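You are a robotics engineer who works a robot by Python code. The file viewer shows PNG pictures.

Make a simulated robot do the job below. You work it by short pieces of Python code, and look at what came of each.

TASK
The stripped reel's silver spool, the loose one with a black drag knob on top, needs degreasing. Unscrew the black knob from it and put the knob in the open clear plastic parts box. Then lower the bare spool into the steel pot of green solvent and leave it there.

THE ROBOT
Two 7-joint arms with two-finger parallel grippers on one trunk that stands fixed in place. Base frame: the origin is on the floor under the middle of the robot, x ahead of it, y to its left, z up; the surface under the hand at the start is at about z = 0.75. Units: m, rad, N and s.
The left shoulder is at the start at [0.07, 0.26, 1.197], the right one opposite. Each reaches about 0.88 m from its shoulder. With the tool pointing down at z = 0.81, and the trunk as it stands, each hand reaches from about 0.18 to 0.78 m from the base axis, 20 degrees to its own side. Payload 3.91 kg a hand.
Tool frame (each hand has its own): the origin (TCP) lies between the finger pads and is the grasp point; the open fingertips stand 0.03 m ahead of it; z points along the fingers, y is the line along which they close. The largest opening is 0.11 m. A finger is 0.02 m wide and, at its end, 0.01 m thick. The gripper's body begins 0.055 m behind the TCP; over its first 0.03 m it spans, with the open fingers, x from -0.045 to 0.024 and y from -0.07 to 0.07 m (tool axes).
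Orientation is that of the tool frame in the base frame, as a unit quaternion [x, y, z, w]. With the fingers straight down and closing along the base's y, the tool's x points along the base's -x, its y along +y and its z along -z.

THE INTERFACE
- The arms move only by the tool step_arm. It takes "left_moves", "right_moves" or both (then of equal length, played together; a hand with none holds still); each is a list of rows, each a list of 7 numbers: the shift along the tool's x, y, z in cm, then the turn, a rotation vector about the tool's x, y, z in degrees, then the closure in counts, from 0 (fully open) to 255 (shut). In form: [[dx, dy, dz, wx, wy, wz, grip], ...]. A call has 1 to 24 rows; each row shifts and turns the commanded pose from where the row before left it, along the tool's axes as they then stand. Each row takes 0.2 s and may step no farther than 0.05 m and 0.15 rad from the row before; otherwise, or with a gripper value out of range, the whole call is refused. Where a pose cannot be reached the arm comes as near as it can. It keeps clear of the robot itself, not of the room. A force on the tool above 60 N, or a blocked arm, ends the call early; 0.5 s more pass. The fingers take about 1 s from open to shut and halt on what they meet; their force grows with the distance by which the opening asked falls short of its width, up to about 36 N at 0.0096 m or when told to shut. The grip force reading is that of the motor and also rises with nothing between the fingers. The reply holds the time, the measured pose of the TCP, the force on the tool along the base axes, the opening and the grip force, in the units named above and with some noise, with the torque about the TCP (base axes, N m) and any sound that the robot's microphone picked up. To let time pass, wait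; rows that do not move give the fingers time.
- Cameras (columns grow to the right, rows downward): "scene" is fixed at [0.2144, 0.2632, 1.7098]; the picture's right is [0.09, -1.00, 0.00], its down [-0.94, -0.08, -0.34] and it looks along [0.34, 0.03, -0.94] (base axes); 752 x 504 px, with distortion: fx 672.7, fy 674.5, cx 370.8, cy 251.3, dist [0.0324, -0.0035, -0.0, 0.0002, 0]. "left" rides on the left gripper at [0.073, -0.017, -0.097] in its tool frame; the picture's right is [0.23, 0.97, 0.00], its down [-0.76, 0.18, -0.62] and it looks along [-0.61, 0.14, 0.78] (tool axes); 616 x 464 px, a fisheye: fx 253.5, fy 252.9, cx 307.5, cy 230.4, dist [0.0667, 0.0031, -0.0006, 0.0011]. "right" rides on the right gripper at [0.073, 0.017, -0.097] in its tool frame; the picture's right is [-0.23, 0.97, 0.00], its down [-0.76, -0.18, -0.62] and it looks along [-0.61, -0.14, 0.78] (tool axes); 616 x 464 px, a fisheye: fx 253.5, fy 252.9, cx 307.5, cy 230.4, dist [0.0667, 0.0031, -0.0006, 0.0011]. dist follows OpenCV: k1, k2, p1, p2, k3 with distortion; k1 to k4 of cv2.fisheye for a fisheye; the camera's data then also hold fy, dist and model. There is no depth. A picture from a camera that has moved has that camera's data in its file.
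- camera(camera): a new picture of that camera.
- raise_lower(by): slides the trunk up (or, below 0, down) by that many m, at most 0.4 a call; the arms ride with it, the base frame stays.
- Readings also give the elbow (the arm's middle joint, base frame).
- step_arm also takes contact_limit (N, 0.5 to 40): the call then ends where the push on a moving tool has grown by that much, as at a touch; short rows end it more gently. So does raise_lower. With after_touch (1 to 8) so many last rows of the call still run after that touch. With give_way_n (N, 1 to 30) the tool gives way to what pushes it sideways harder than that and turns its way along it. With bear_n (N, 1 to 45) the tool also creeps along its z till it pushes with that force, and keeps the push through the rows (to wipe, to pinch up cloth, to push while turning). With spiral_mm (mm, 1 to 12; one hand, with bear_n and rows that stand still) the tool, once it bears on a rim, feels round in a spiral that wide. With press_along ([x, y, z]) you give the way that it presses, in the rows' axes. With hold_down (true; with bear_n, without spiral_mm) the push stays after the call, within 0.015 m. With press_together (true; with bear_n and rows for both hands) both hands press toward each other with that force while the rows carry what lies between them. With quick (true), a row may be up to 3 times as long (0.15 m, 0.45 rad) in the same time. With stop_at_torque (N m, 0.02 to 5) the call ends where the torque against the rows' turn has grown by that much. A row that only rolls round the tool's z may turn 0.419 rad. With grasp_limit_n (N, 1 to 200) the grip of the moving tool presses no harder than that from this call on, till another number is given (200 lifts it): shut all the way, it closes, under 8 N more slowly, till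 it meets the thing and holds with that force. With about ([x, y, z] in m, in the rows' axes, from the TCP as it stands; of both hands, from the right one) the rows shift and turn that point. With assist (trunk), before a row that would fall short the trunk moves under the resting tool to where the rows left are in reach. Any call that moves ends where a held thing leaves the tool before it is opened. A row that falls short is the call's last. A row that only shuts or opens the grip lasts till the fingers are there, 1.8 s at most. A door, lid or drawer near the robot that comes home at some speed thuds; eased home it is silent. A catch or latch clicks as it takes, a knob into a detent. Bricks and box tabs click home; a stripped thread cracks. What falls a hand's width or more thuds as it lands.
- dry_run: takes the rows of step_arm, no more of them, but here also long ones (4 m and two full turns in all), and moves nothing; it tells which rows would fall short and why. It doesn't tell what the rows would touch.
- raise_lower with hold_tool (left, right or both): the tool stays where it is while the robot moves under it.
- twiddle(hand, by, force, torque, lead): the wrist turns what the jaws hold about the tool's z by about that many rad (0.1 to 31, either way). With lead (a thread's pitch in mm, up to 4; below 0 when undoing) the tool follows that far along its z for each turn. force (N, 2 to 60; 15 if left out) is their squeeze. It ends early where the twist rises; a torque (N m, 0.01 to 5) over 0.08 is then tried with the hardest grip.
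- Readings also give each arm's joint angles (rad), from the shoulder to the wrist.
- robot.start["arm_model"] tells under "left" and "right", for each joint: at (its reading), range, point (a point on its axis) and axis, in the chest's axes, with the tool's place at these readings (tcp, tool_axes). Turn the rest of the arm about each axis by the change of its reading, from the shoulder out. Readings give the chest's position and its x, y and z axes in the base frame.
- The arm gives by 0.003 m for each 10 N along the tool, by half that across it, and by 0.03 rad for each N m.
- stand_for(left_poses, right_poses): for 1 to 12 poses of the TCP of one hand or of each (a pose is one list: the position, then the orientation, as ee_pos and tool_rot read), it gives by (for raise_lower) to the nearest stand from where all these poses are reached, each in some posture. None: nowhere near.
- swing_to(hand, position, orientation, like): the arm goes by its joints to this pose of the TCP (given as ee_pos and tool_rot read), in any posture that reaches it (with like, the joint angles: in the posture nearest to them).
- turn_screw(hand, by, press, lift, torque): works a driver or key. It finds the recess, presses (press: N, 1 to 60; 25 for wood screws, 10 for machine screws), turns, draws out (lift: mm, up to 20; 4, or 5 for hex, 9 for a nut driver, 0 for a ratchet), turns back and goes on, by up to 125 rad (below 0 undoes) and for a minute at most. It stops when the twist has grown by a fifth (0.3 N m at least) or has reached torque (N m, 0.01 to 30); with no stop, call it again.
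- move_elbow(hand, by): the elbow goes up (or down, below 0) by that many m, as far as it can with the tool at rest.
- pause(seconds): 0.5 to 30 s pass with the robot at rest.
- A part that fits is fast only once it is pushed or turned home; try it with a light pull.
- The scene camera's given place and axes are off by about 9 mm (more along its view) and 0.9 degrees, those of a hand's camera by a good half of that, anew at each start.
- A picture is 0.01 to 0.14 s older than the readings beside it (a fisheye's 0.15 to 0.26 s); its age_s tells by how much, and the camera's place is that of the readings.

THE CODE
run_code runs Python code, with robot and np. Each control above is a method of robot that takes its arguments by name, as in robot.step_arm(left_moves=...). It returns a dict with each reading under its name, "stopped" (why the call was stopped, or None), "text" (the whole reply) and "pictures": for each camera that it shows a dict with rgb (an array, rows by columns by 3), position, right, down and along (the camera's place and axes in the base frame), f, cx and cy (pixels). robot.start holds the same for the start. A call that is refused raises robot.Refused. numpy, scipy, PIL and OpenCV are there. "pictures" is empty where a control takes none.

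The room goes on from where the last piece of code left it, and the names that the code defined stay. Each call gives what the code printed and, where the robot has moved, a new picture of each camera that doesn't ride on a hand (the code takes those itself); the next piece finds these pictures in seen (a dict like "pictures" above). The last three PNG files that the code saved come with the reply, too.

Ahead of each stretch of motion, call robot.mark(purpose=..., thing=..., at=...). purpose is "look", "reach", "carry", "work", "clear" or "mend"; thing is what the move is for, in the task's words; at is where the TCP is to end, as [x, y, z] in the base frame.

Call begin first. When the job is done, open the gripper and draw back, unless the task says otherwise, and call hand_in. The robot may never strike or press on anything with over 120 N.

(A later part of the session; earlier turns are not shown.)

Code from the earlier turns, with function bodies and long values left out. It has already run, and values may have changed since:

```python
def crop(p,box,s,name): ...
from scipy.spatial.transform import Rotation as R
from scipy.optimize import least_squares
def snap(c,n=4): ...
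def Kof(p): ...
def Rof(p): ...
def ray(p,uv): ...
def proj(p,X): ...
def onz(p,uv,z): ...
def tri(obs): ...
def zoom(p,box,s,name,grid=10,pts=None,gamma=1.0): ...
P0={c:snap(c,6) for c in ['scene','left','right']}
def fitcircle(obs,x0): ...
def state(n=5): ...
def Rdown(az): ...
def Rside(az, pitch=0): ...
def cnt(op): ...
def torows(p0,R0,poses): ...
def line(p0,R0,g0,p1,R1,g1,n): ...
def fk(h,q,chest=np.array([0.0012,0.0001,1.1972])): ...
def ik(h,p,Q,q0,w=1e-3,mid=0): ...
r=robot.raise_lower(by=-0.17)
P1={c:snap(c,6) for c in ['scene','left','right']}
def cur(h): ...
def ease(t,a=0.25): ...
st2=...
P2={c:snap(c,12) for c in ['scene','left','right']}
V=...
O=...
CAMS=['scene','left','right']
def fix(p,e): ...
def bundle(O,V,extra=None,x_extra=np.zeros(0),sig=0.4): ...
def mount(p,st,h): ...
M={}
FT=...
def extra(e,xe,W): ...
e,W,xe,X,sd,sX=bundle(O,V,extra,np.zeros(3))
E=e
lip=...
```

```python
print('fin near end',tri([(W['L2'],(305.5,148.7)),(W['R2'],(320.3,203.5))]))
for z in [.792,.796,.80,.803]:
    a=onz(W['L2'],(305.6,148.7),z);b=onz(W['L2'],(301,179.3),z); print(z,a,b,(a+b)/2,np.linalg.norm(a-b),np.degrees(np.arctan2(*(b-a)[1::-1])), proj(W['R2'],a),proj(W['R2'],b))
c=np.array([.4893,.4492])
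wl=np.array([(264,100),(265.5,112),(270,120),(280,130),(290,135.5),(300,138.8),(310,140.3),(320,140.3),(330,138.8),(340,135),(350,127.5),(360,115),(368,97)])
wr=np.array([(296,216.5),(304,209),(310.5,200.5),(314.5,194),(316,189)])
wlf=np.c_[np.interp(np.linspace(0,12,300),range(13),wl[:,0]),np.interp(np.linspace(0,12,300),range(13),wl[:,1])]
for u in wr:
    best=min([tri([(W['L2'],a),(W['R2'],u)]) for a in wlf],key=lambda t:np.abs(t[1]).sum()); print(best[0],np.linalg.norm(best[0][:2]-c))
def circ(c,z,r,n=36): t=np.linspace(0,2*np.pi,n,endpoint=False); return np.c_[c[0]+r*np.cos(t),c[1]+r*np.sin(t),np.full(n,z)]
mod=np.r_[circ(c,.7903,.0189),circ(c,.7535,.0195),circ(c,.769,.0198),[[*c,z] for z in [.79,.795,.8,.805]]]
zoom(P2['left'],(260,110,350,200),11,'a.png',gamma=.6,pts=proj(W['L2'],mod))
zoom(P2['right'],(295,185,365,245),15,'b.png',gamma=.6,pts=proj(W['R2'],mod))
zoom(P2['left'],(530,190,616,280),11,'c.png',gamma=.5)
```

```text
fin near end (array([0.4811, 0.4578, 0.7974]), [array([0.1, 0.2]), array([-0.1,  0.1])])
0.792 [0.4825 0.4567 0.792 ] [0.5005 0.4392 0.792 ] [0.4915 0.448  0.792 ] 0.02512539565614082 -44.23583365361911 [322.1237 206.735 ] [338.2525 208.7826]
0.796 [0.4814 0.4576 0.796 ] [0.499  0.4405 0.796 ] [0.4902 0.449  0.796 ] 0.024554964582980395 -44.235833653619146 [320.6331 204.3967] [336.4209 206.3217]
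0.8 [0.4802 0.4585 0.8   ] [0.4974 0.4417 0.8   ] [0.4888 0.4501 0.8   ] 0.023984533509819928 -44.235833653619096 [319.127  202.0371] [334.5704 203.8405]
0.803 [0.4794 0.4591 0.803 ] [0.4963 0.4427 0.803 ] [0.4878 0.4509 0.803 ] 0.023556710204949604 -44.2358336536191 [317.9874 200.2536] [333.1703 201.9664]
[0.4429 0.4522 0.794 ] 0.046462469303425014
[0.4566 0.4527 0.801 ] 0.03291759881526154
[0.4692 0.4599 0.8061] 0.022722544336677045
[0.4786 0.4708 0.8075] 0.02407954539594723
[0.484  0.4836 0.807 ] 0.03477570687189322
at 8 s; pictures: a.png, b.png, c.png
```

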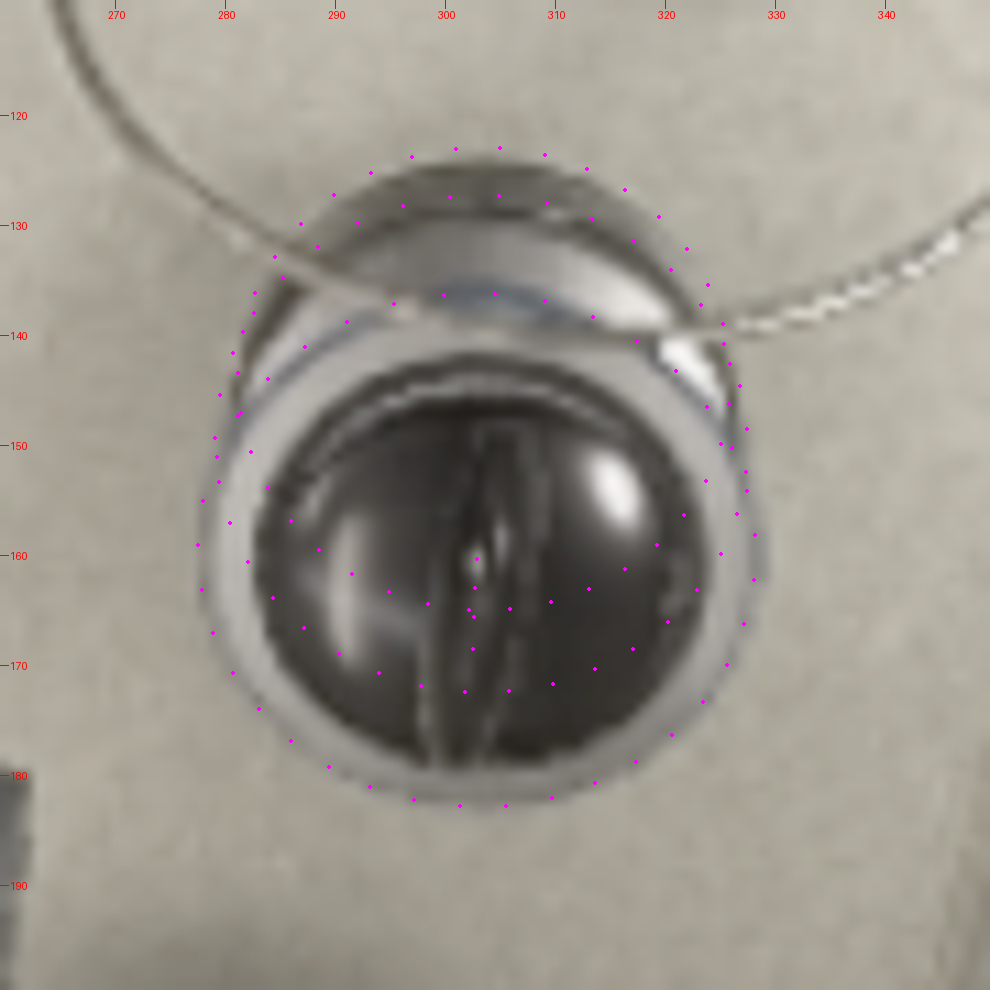

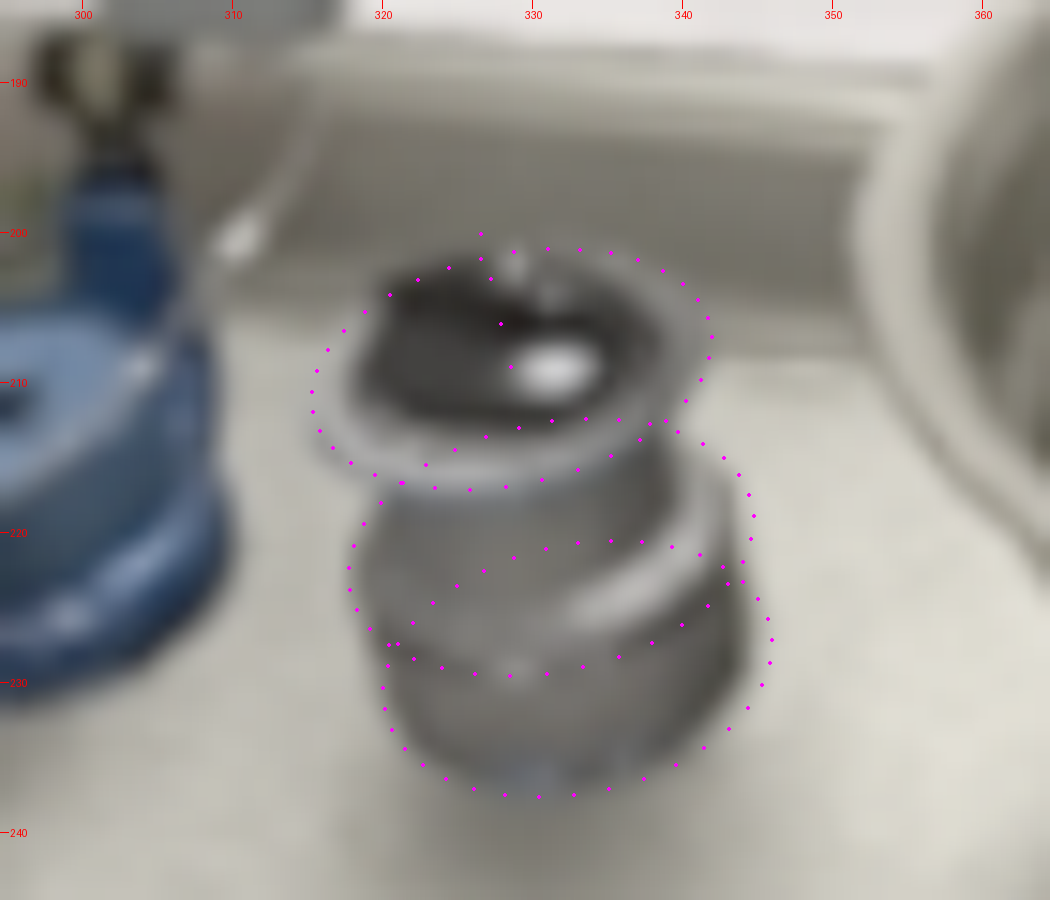

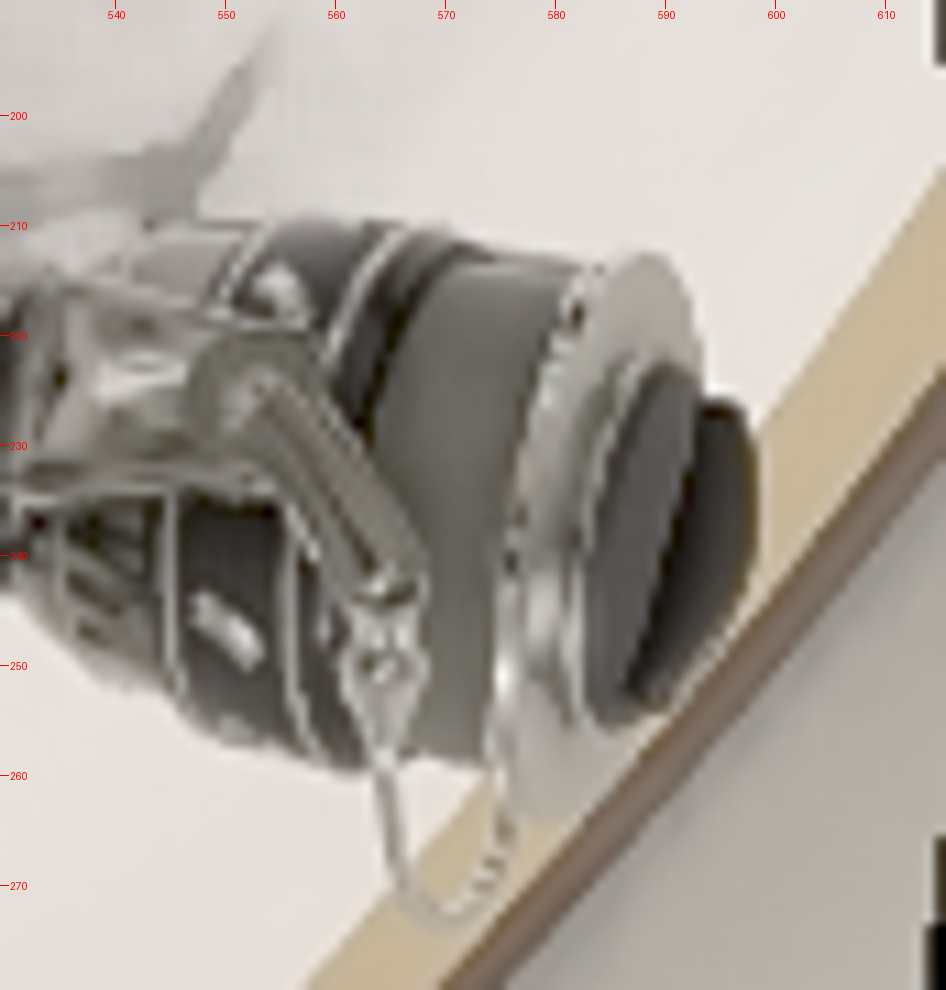

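```python
def tcp_from(p,h):
    Q=R.from_matrix(Rof(p)@Rof(M[h]).T); return p['position']-Q.apply(M[h]['position']),Q
def now(h): return tcp_from(snap(h,8),h)
for h in ['left','right']:
    p,Q=now(h); print(h,p,Q.as_quat(),cur(h)[0]); print('start',tcp_from(P0[h],h)[0],robot.start[h+'_ee_pos'])
pl,Ql=now('left')
tgt=np.array([.4893,.4493,.838])
robot.mark(purpose="reach",thing="black drag knob on the silver spool",at=[.4893,.4493,.825])
last=robot.step_arm(left_moves=torows(pl,Ql,line(pl,Ql,cnt(.055),tgt,Rdown(45.5),cnt(.017),6))); print(last['text'])
P3={c:snap(c,10) for c in ['left','right']}; st3=last
print(tcp_from(P3['left'],'left')[0])
zoom(P3['left'],(255,130,365,240),9,'a.png',gamma=.6,pts=proj(fix(P3['left'],E['left']),mod[:36]))
zoom(P3['right'],(295,165,365,245),12,'b.png',gamma=.6)
```

```text
left [0.4959 0.4509 0.8741] [0.4135 0.9105 0.0005 0.0013] [0.4946 0.4516 0.8745]
start [0.4366 0.4587 1.2183] [0.437, 0.4587, 1.2189]
right [0.4398 0.2588 0.91  ] [ 0.5619  0.4323  0.5584 -0.4308] [0.4395 0.2593 0.9076]
start [0.5217 0.0771 1.1094] [0.5212, 0.0768, 1.1086]
time: 9.4
left_ee_pos: [0.489, 0.4507, 0.8402]
left_tool_rot: [0.382, 0.924, -0.002, -0.001]
left_force: [0.1, -0.3, -0.4]
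left_wrist_torque: [-0.01, 0.01, 0.01]
left_opening: 0.0165
left_grasp_force: 0.1
left_joint angles: [-0.738, 2.37, 0.396, 1.829, -0.935, 0.421, 1.637]
left_elbow: [0.2786, 0.514, 1.2136]
right_ee_pos: [0.4395, 0.2594, 0.9076]
right_tool_rot: [0.561, 0.433, 0.558, -0.431]
right_force: [0.6, 0.4, 0.0]
right_wrist_torque: [0.04, 0.0, -0.02]
right_opening: 0.0688
right_grasp_force: 0.1
right_joint angles: [1.117, 0.005, -1.466, 1.799, 0.005, -0.457, -2.037]
right_elbow: [0.4109, -0.2327, 0.861]
left joints allow a turn about the tool's z of: [4.712, -1.396]
trunk travel left (down, up): [-0.537, 0.403]
chest position: [-0.0007, -0.0003, 1.0271]
chest axes: [[1.0, 0.0, -0.0002], [0.0, 1.0, -0.0003], [0.0002, 0.0003, 1.0]]
[0.4891 0.4523 0.8385]
at 9 s; pictures: scene, a.png, b.png
```

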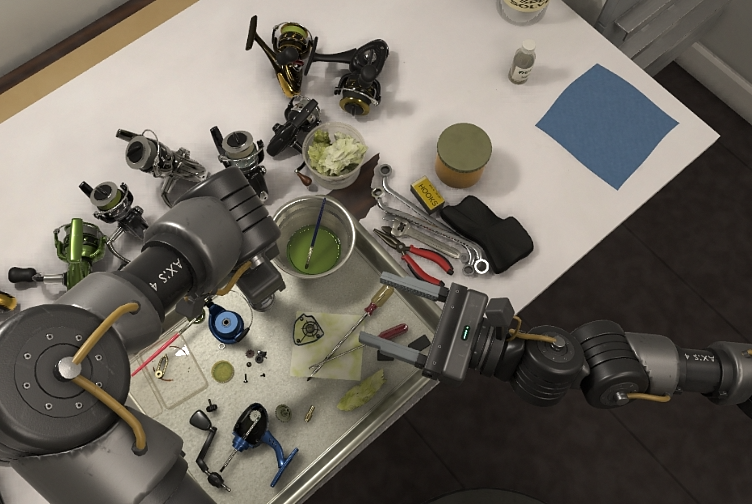

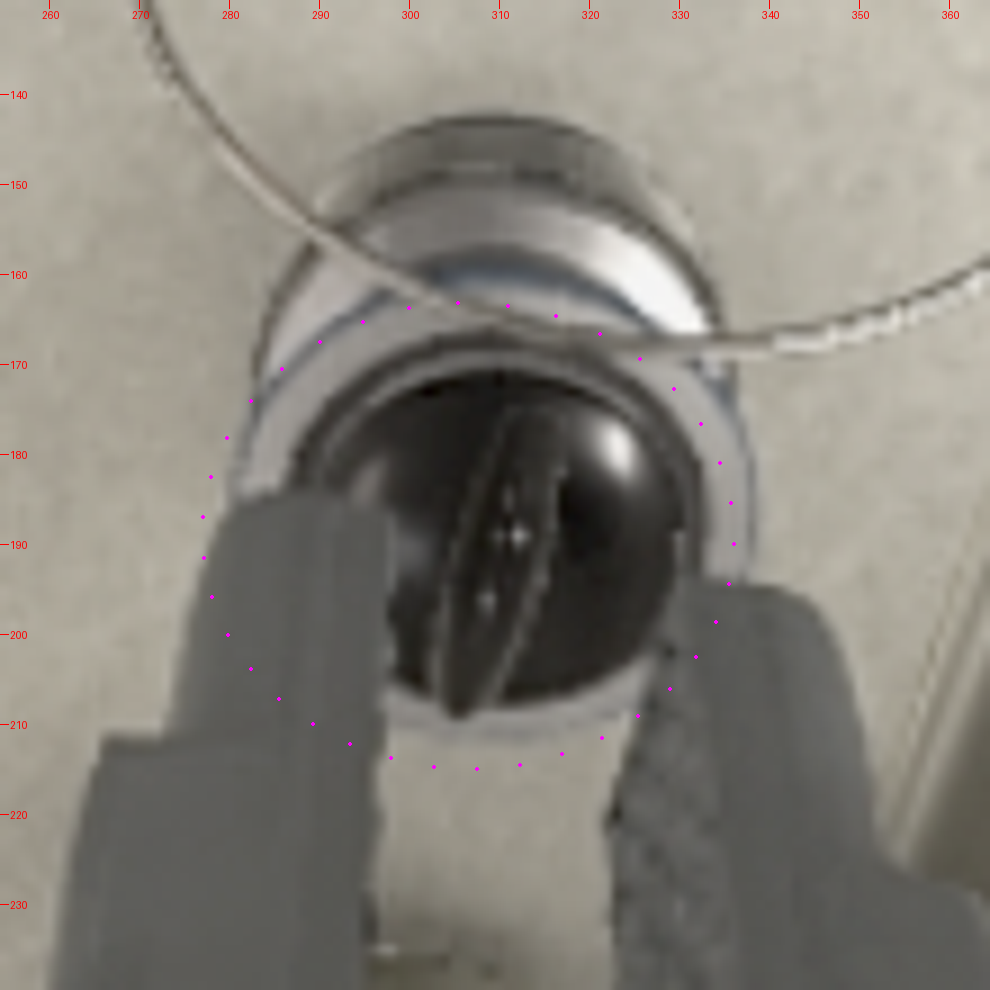

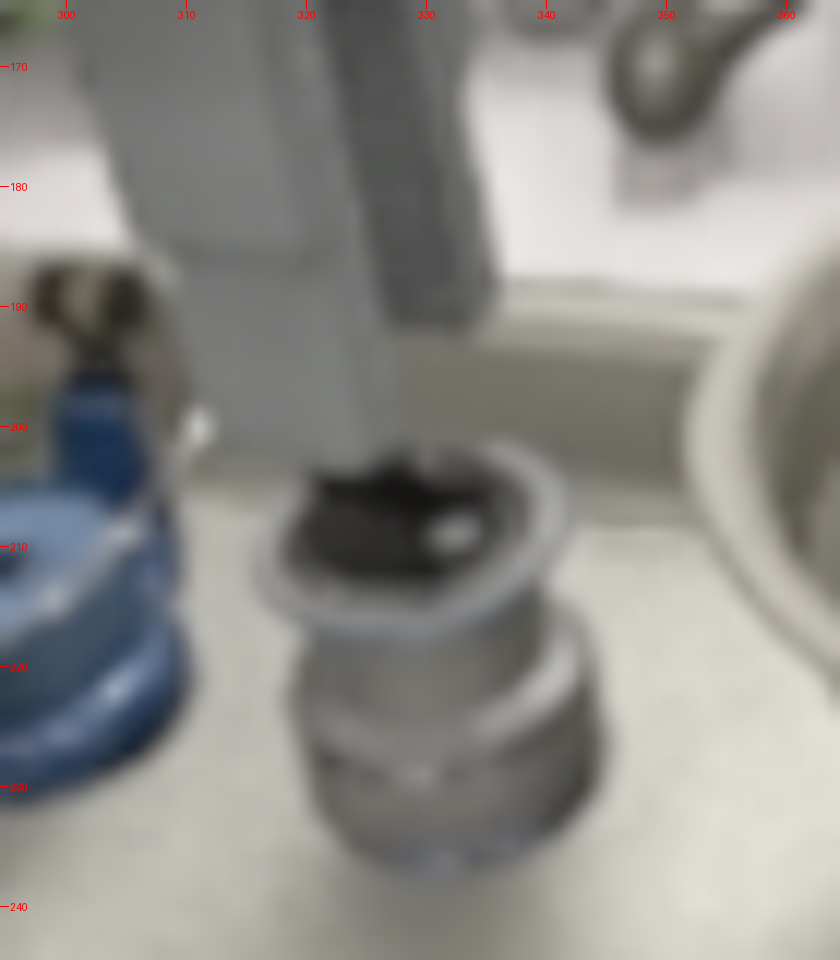

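```python
print(P2['right']['position'],P3['right']['position'],P2['right']['along'],P3['right']['along'])
for i in range(3):
    p=robot.camera(camera='left')['pictures']['left']; print(p['position'],p['along'],p['age_s'])
def view(p,st,h):
    Q=R.from_quat(st[h+'_tool_rot']); q=dict(p); q['position']=np.array(st[h+'_ee_pos'])+Q.apply(M[h]['position'])
    for k in ['right','down','along']: q[k]=Q.apply(M[h][k])
    return q
st1=r
for P_,st in [(P0,robot.start),(P1,st1),(P2,st2),(P3,st3)]:
    for h in ['left','right']:
        m=mount(P_[h],st,h); a,b,_=fk(h,st[h+'_joint angles'],np.array(st['chest position']))
        print(h,m['position'],m['along'],'fk-read',a-st[h+'_ee_pos'],'pic-read',tcp_from(P_[h],h)[0]-st[h+'_ee_pos'])
lip3=[(280.3,185),(338.7,187),(309,157.5),(309,212),(290,165),(330,167.5)]
for nm,q in [('pic',P3['left']),('read',view(P3['left'],st3,'left'))]:
    w=fix(q,E['left']); pp=np.array([onz(w,u,.7903)[:2] for u in lip3])
    s=least_squares(lambda x:np.linalg.norm(pp-x[:2],axis=1)-x[2],[.49,.45,.019]); print(nm,s.x,s.x[:2]-tcp_from(q,'left')[0][:2], 'fin',onz(w,(313,175),.7974),onz(w,(305.3,209),.7974))
zoom(P3['left'],(160,10,400,200),5,'c.png',gamma=.8)
```

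```text
[0.4314 0.1611 0.9839] [0.4314 0.1612 0.9839] [ 0.0613  0.789  -0.6113] [ 0.0611  0.7889 -0.6115]
[0.4257 0.4923 0.9358] [ 0.527  -0.3285 -0.7837] 0.186
[0.4257 0.4923 0.9358] [ 0.527  -0.3285 -0.7837] 0.186
[0.4257 0.4923 0.9358] [ 0.527  -0.3285 -0.7837] 0.186
left [ 0.0738 -0.0166 -0.0964] [-0.6078  0.14    0.7816] fk-read [ 0.0012 -0.0015  0.0003] pic-read [-0.0004  0.     -0.0006]
right [ 0.073   0.0171 -0.0978] [-0.6073 -0.1425  0.7815] fk-read [0.001  0.0004 0.001 ] pic-read [0.0005 0.0003 0.0008]
left [ 0.0718 -0.017  -0.0966] [-0.6059  0.141   0.783 ] fk-read [-0.001  -0.0011  0.001 ] pic-read [ 0.0014 -0.0003 -0.0006]
right [ 0.0739  0.0166 -0.0974] [-0.6073 -0.144   0.7814] fk-read [-0.0021  0.0003  0.0003] pic-read [-0.0005 -0.0005  0.0004]
left [ 0.0721 -0.0158 -0.0966] [-0.6075  0.1379  0.7823] fk-read [-0.001  -0.0001  0.0013] pic-read [ 0.0013 -0.0007 -0.0004]
right [ 0.0759  0.0172 -0.0973] [-0.6082 -0.1416  0.781 ] fk-read [-0.0004 -0.0005  0.0017] pic-read [ 0.0003 -0.0005  0.0024]
left [ 0.0742 -0.0157 -0.0955] [-0.6054  0.143   0.7829] fk-read [-0.0012 -0.0002  0.0004] pic-read [ 0.0001  0.0016 -0.0017]
right [ 0.0758  0.017  -0.0974] [-0.6076 -0.1403  0.7818] fk-read [-0.0003 -0.0005  0.0017] pic-read [ 0.0003 -0.0005  0.0024]
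pic [0.4878 0.4521 0.0189] [-0.0013 -0.0002] fin [0.4792 0.4601 0.7974] [0.497  0.4435 0.7974]
read [0.4885 0.45   0.0191] [-0.0005 -0.0007] fin [0.4797 0.458  0.7974] [0.4978 0.4412 0.7974]
at 9 s; pictures: c.png
```

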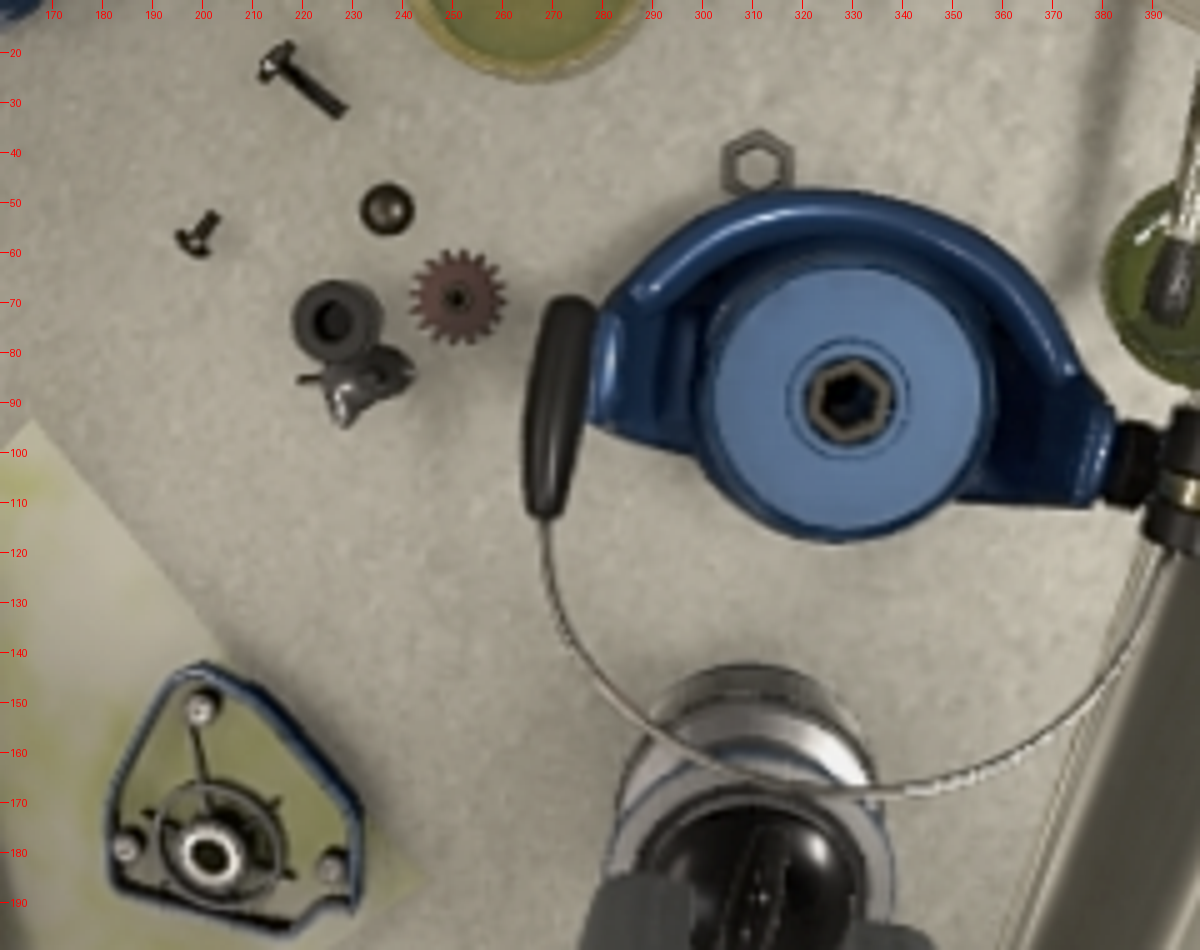

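```python
pl,Ql=cur('left'); g=cnt(.017)
dz=np.cumsum([.003]*3+[.001]*11)
Qt=R.from_euler('z',1.2,degrees=True)*Ql
poses=[(pl+np.array([-.0006,-.0005,0])*min(1,(i+1)/2)-[0,0,d],Qt,g) for i,d in enumerate(dz)]
last=robot.step_arm(left_moves=torows(pl,Ql,poses),contact_limit=2.5); print(last['text'])
P4={c:snap(c,8) for c in ['left','right']}; st4=last
zoom(P4['left'],(255,140,365,250),9,'a.png',gamma=.6)
zoom(P4['right'],(295,165,365,245),12,'b.png',gamma=.6)
```

```text
time: 12.3
left_ee_pos: [0.4887, 0.4507, 0.825]
left_tool_rot: [0.372, 0.928, -0.001, -0.001]
left_force: [-0.6, -0.3, 1.2]
left_wrist_torque: [0.0, 0.01, 0.04]
left_opening: 0.0165
left_grasp_force: 0.1
left_joint angles: [-0.771, 2.363, 0.4, 1.836, -0.918, 0.389, 1.667]
left_elbow: [0.2849, 0.5169, 1.2042]
right_ee_pos: [0.4393, 0.2592, 0.9076]
right_tool_rot: [0.562, 0.432, 0.558, -0.43]
right_force: [-1.2, -0.3, 0.0]
right_wrist_torque: [0.01, -0.05, 0.0]
right_opening: 0.0688
right_grasp_force: 0.0
right_joint angles: [1.117, 0.005, -1.466, 1.799, 0.005, -0.457, -2.037]
right_elbow: [0.4109, -0.2327, 0.861]
left joints allow a turn about the tool's z of: [4.712, -1.396]
trunk travel left (down, up): [-0.537, 0.403]
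chest position: [-0.0009, -0.0005, 1.0271]
chest axes: [[1.0, 0.0, 0.0], [0.0, 1.0, -0.0001], [0.0, 0.0001, 1.0]]
stopped in row 12 (left hand): the force on the tool changed by as much as was asked; the commanded pose now lies on the row's line, as far along as the tool got
at 12 s; pictures: scene, a.png, b.png
```

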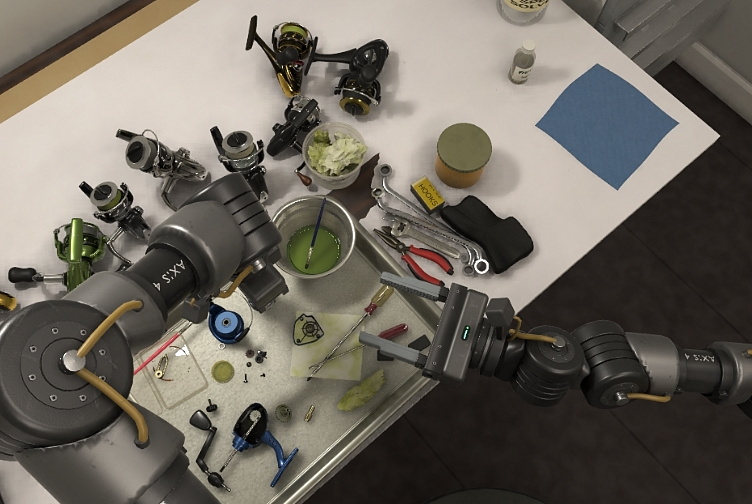

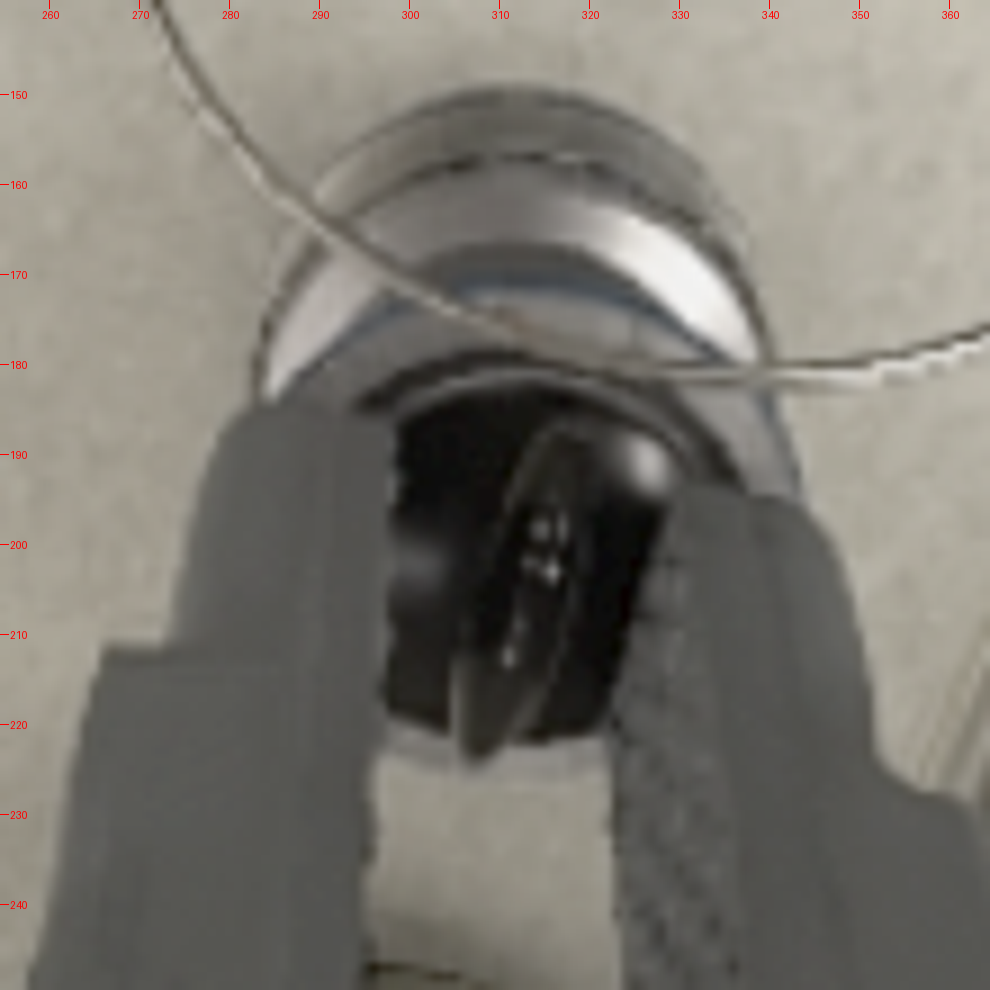

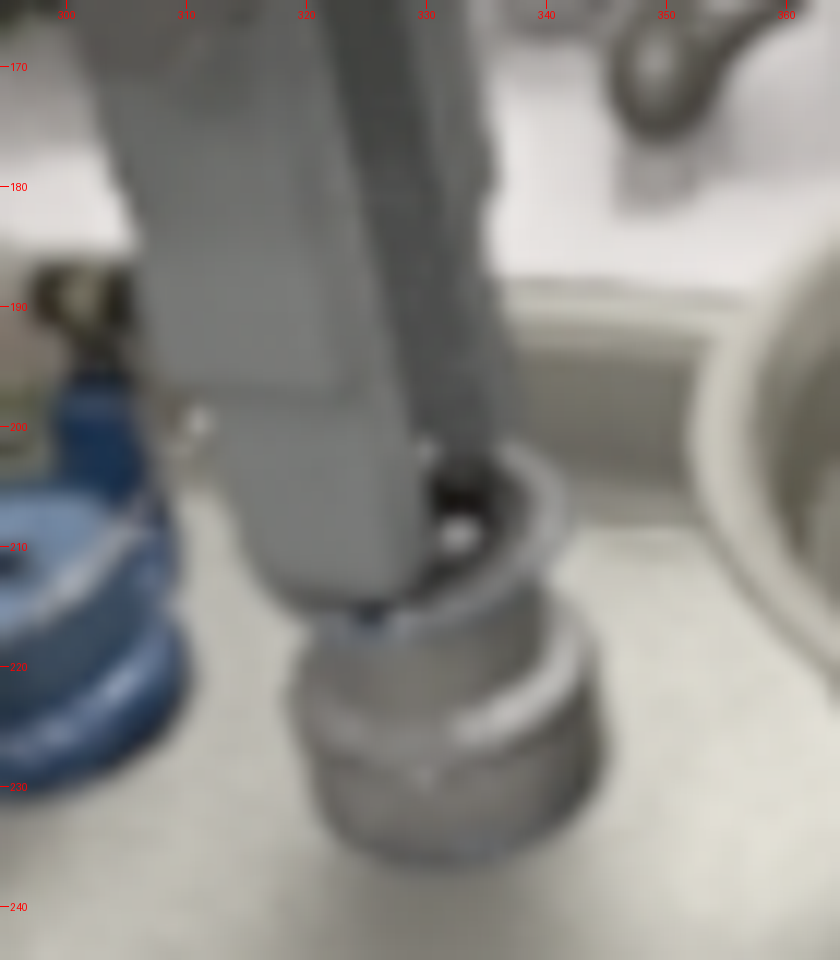

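```python
last=robot.step_arm(left_moves=[[0,0,-.03,0,0,0,cnt(.012)],[0,0,0,0,0,0,255],[0,0,0,0,0,0,255],[0,0,0,0,0,0,255]])
def brief(r):
    print('t',r['time'],'stopped',r['stopped'])
    for h in ['left','right']: print(h,*[r[h+'_'+k] for k in ['ee_pos','tool_rot','force','wrist_torque','opening','grasp_force']])
    print([l for l in r['text'].split('\n') if not l.startswith(('left_','right_','chest','trunk','time'))])
brief(last)
P5={c:snap(c,8) for c in ['left','right']}; st5=last
zoom(P5['left'],(255,140,365,250),9,'a.png',gamma=.6)
zoom(P5['right'],(295,165,365,245),12,'b.png',gamma=.6)
```

```text
t 13.7 stopped None
left [0.4869, 0.4494, 0.8255] [0.372, 0.928, -0.001, -0.001] [0.4, -0.2, 2.5] [-0.02, -0.02, 0.02] 0.0047 36.2
right [0.4393, 0.2592, 0.9077] [0.562, 0.433, 0.558, -0.431] [-0.6, -0.6, 0.2] [0.02, 0.01, 0.02] 0.0688 0.1
["left joints allow a turn about the tool's z of: [4.712, -1.396]"]
at 14 s; pictures: scene, a.png, b.png
```

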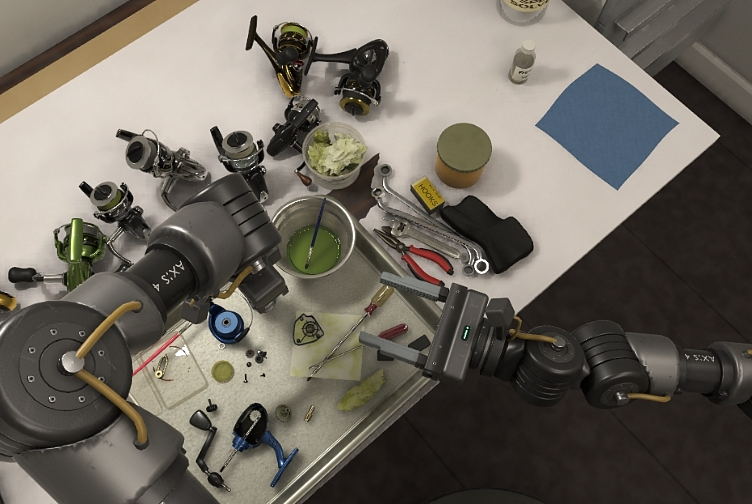

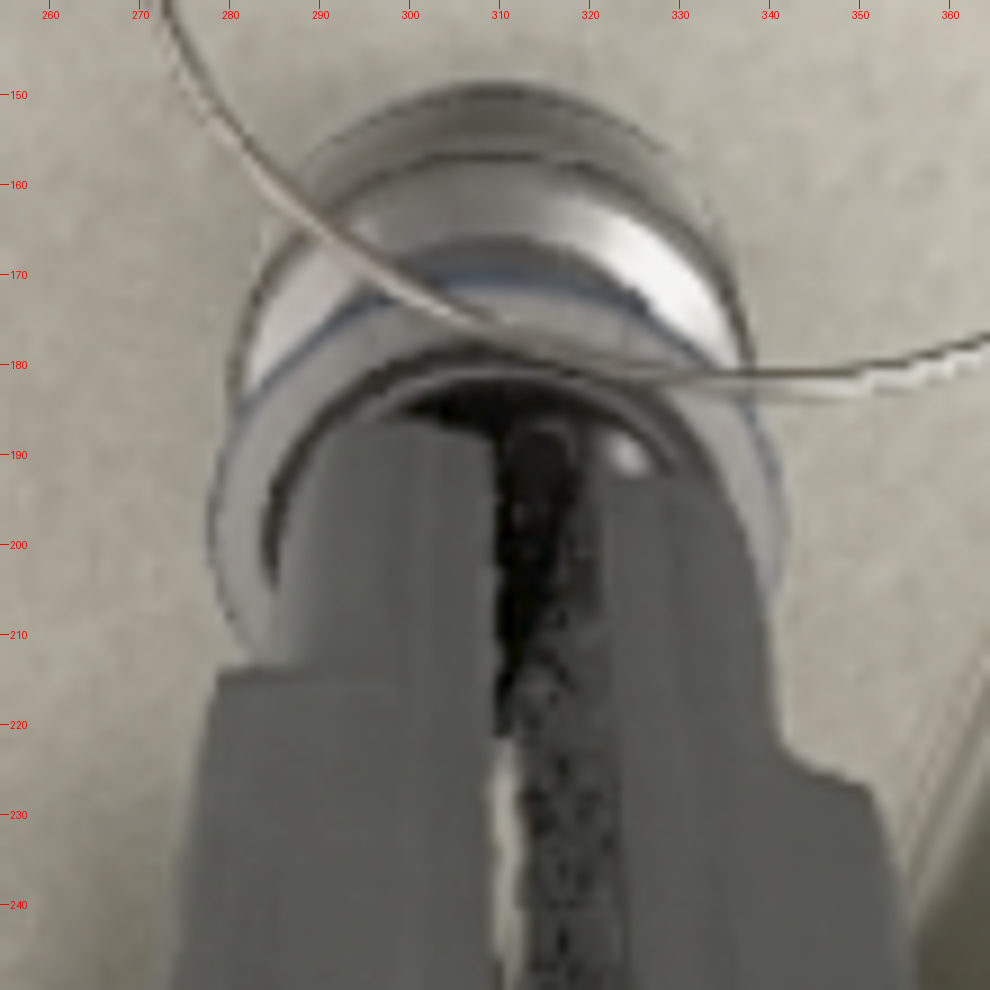

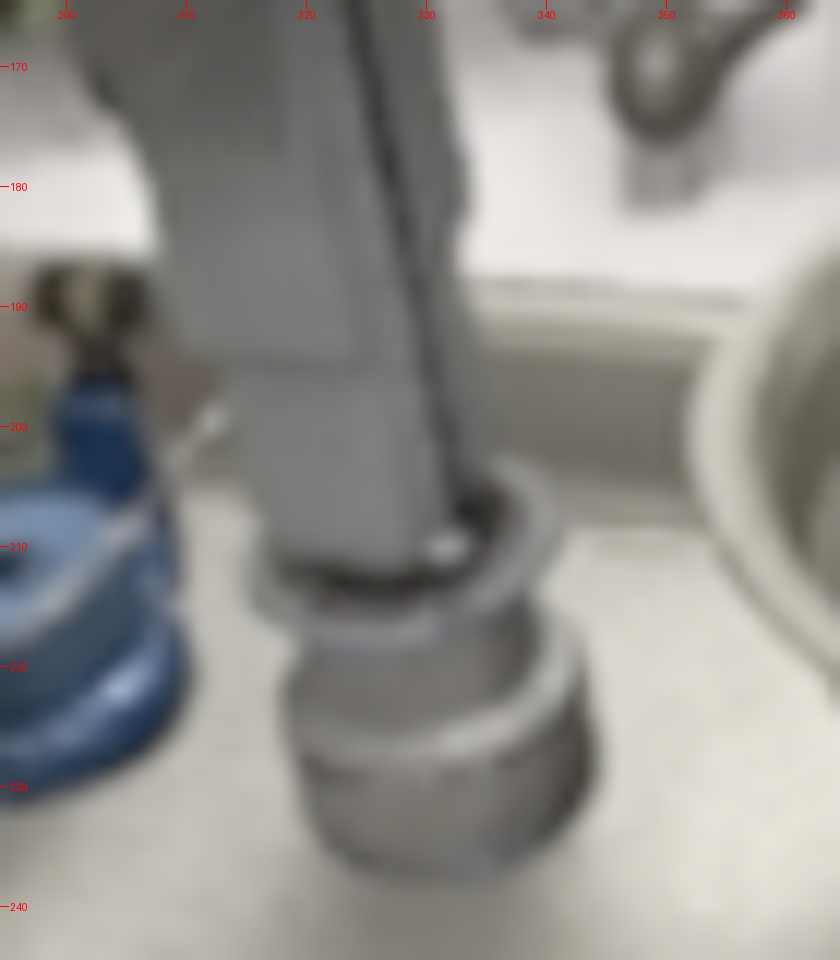

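```python
ML=fix(M['left'],E['left']); MR=fix(M['right'],E['right'])
def fitc(w,uvs,z):
    pp=np.array([onz(w,u,z)[:2] for u in uvs])
    s=least_squares(lambda x:np.linalg.norm(pp-x[:2],axis=1)-x[2],[*pp.mean(0),.019]); return s.x
print('lip in tool',fitc(ML,[(277.5,198),(342.3,199),(309,169.3),(290,176),(330,177),(280,210)],.035),'base',fitc(ML,[(309,148.7),(293,154),(326,154.5),(300,150.3),(318,150.3)],.0718))
print('fin end',onz(ML,(315,187),.028))
def bez(Ps,t):
    Ps=[np.array(p,float) for p in Ps]
    while len(Ps)>1: Ps=[a+(b-a)*t for a,b in zip(Ps,Ps[1:])]
    return Ps[0]
def azof(Q): y=Q.apply([0,1,0]); return np.degrees(np.arctan2(y[1],y[0]))
pl,Ql=cur('left');pr,Qr=cur('right')
zr=Qr.apply([0,0,1]); pre=np.r_[(pr+zr*.062)[:2],.972]
n=24; a0=azof(Ql); ts=np.arange(1,n+1)/n
Ps=[pl,pl+[.008,-.011,.035],pl+[-.002,-.04,.14],pre+zr*.03,pre]
poses=[(bez(Ps,ease(t,.3)),R.from_euler('z',-168*ease(t,.15),degrees=True)*Ql,255) for t in ts]
for p,Q,g in poses[:12]: print(p-pl)
rows=torows(pl,Ql,poses)
d=robot.dry_run(left_moves=rows)['text'];print(d)
if d.startswith('every'):
    robot.mark(purpose="carry",thing="silver spool, into the right hand",at=[*map(float,(pr+zr*.015)[:2]),.972])
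    last=robot.step_arm(left_moves=rows); brief(last); print(last['left_joint angles'])
    P6={c:snap(c,8) for c in ['left','right']}; st6=last
    zoom(P6['left'],(0,0,616,464),2,'a.png',50,gamma=.8)
    zoom(P6['right'],(200,80,430,280),5,'b.png',gamma=.8)
```

```text
lip in tool [-0.001  -0.0003  0.0193] base [-0.0006 -0.0006  0.0182]
fin end [ 0.0117 -0.0003  0.028 ]
[ 0.0001 -0.0002  0.0006]
[ 0.0005 -0.0008  0.0024]
[ 0.001  -0.0018  0.0058]
[ 0.0017 -0.0034  0.0109]
[ 0.0022 -0.0058  0.0182]
[ 0.0025 -0.0091  0.028 ]
[ 0.0023 -0.0137  0.0404]
[ 0.0015 -0.0196  0.0546]
[ 0.0001 -0.0263  0.0688]
[-0.0018 -0.0339  0.0825]
[-0.0041 -0.0422  0.0953]
[-0.0068 -0.0512  0.107 ]
every row is in reach
t 18.8 stopped None
left [0.4557, 0.3207, 0.9712] [0.963, -0.271, 0.002, -0.002] [0.6, -0.6, -0.5] [0.0, 0.02, -0.02] 0.0047 36.0
right [0.4396, 0.2594, 0.9074] [0.563, 0.432, 0.558, -0.43] [0.3, 1.5, -0.9] [-0.02, 0.0, 0.02] 0.0688 0.1
["left joints allow a turn about the tool's z of: [2.094, -3.84]"]
[-0.585, 2.487, 0.799, 2.019, -1.187, 0.623, -0.93]
at 19 s; pictures: scene, a.png, b.png
```

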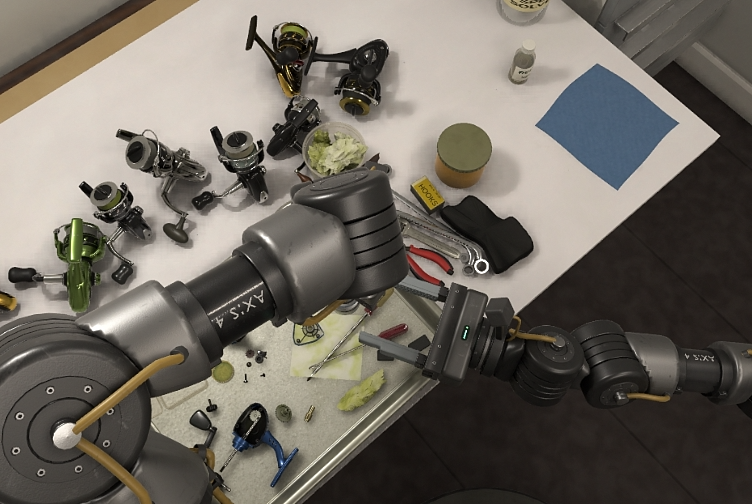

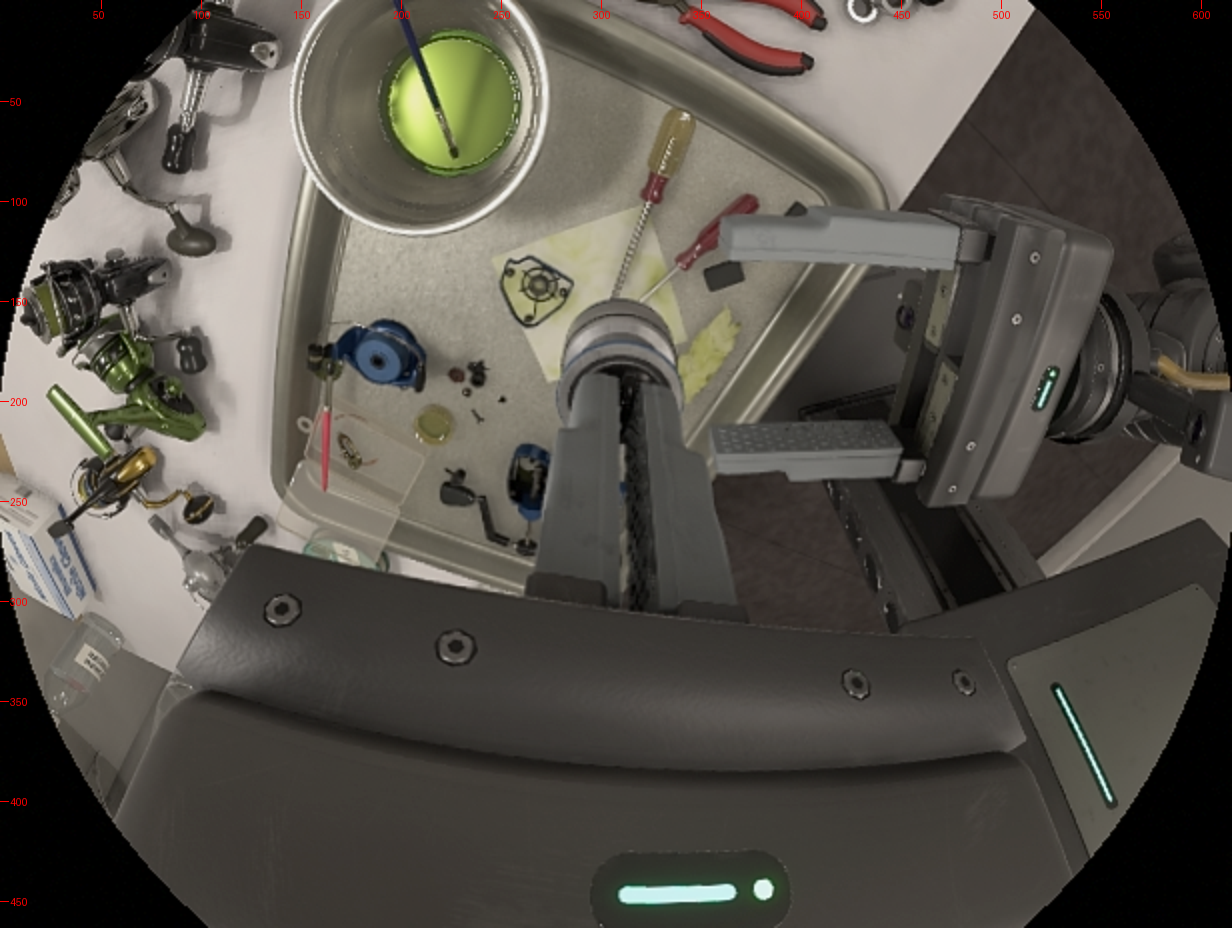

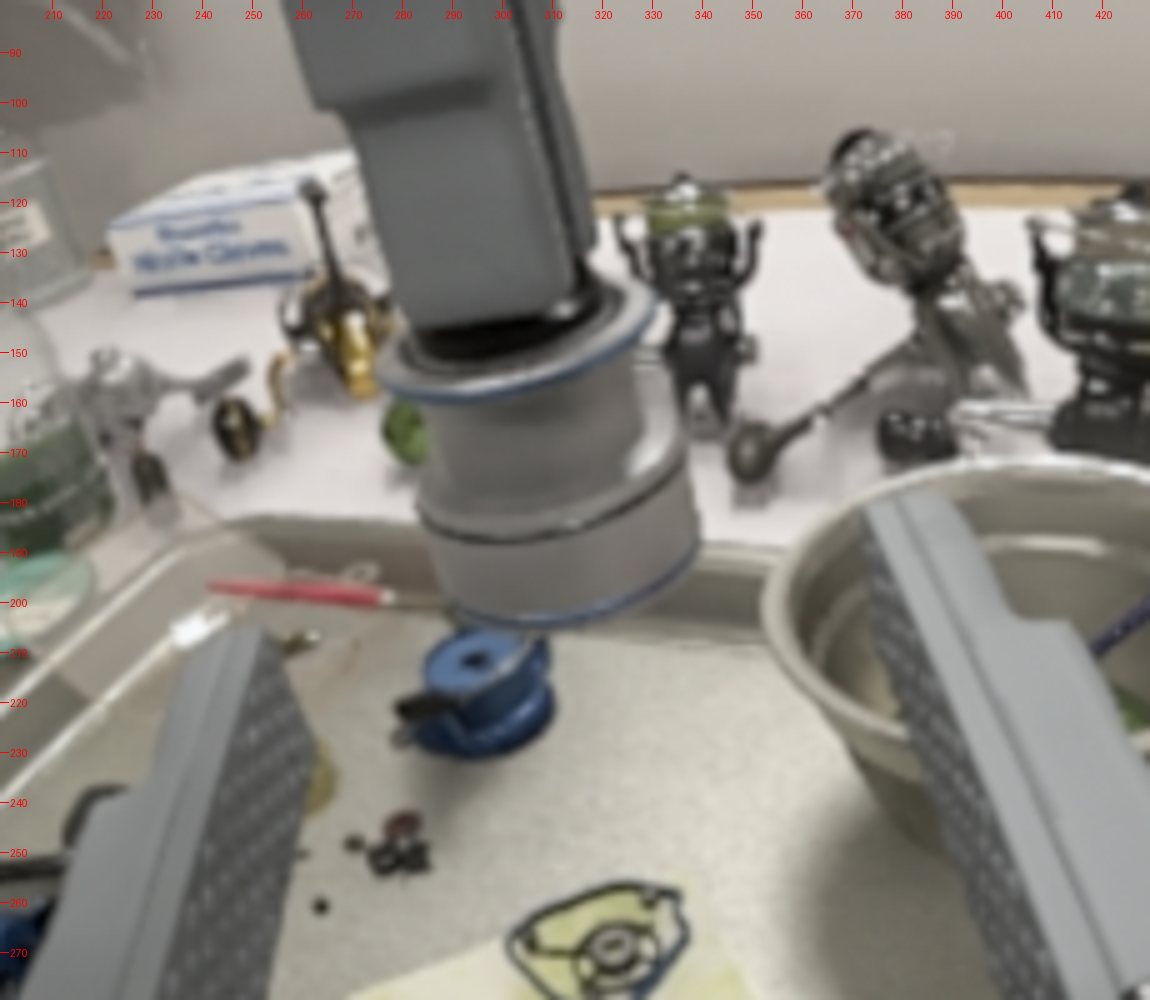

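```python
def fit_rings(w,rings,x0,frame):
    # rings: list of (dz,r,uvs); frame(x,dz,r,t)->3D
    t=np.linspace(0,2*np.pi,720)
    def f(x):
        o=[]
        for dz,r_,uvs in rings:
            pp=proj(w,frame(x,dz,r_,t))
            o+= [np.min(np.linalg.norm(pp-u,axis=1)) for u in np.array(uvs)]
        return o
    s=least_squares(f,x0,x_scale=.001,diff_step=None); return s.x,np.round(s.fun,1)
frR=lambda x,dz,r_,t: np.c_[np.full(len(t),x[0]+dz),x[1]+r_*np.cos(t),x[2]+r_*np.sin(t)]
rings=[(.0360,.019,[(275,155.5),(331,140),(293,160.2),(312,155.5),(324,149)]),(0,.0185,[(308,205.3),(292,202),(325,201.5),(336,193.5),(339.5,186)])]
print(fit_rings(MR,rings,[-.008,0,.062],frR))
pl,Ql=cur('left');pr,Qr=cur('right')
print('by readings',Qr.inv().apply(pl+Ql.apply([-.0008,-.0004,.0718])-pr))
zoom(P6['left'],(135,0,285,125),7.5,'a.png',gamma=.9)
zoom(P6['left'],(260,90,480,260),5,'b.png',gamma=.8)
zoom(P6['left'],(130,170,260,290),8,'c.png',gamma=.9)
```

```text
(array([-0.0131, -0.0014,  0.0682]), array([0.8, 0.8, 1.1, 0.6, 0.4, 0.6, 0.3, 0.4, 0.6, 1. ]))
by readings [-0.0075 -0.0005  0.0643]
at 19 s; pictures: a.png, b.png, c.png
```

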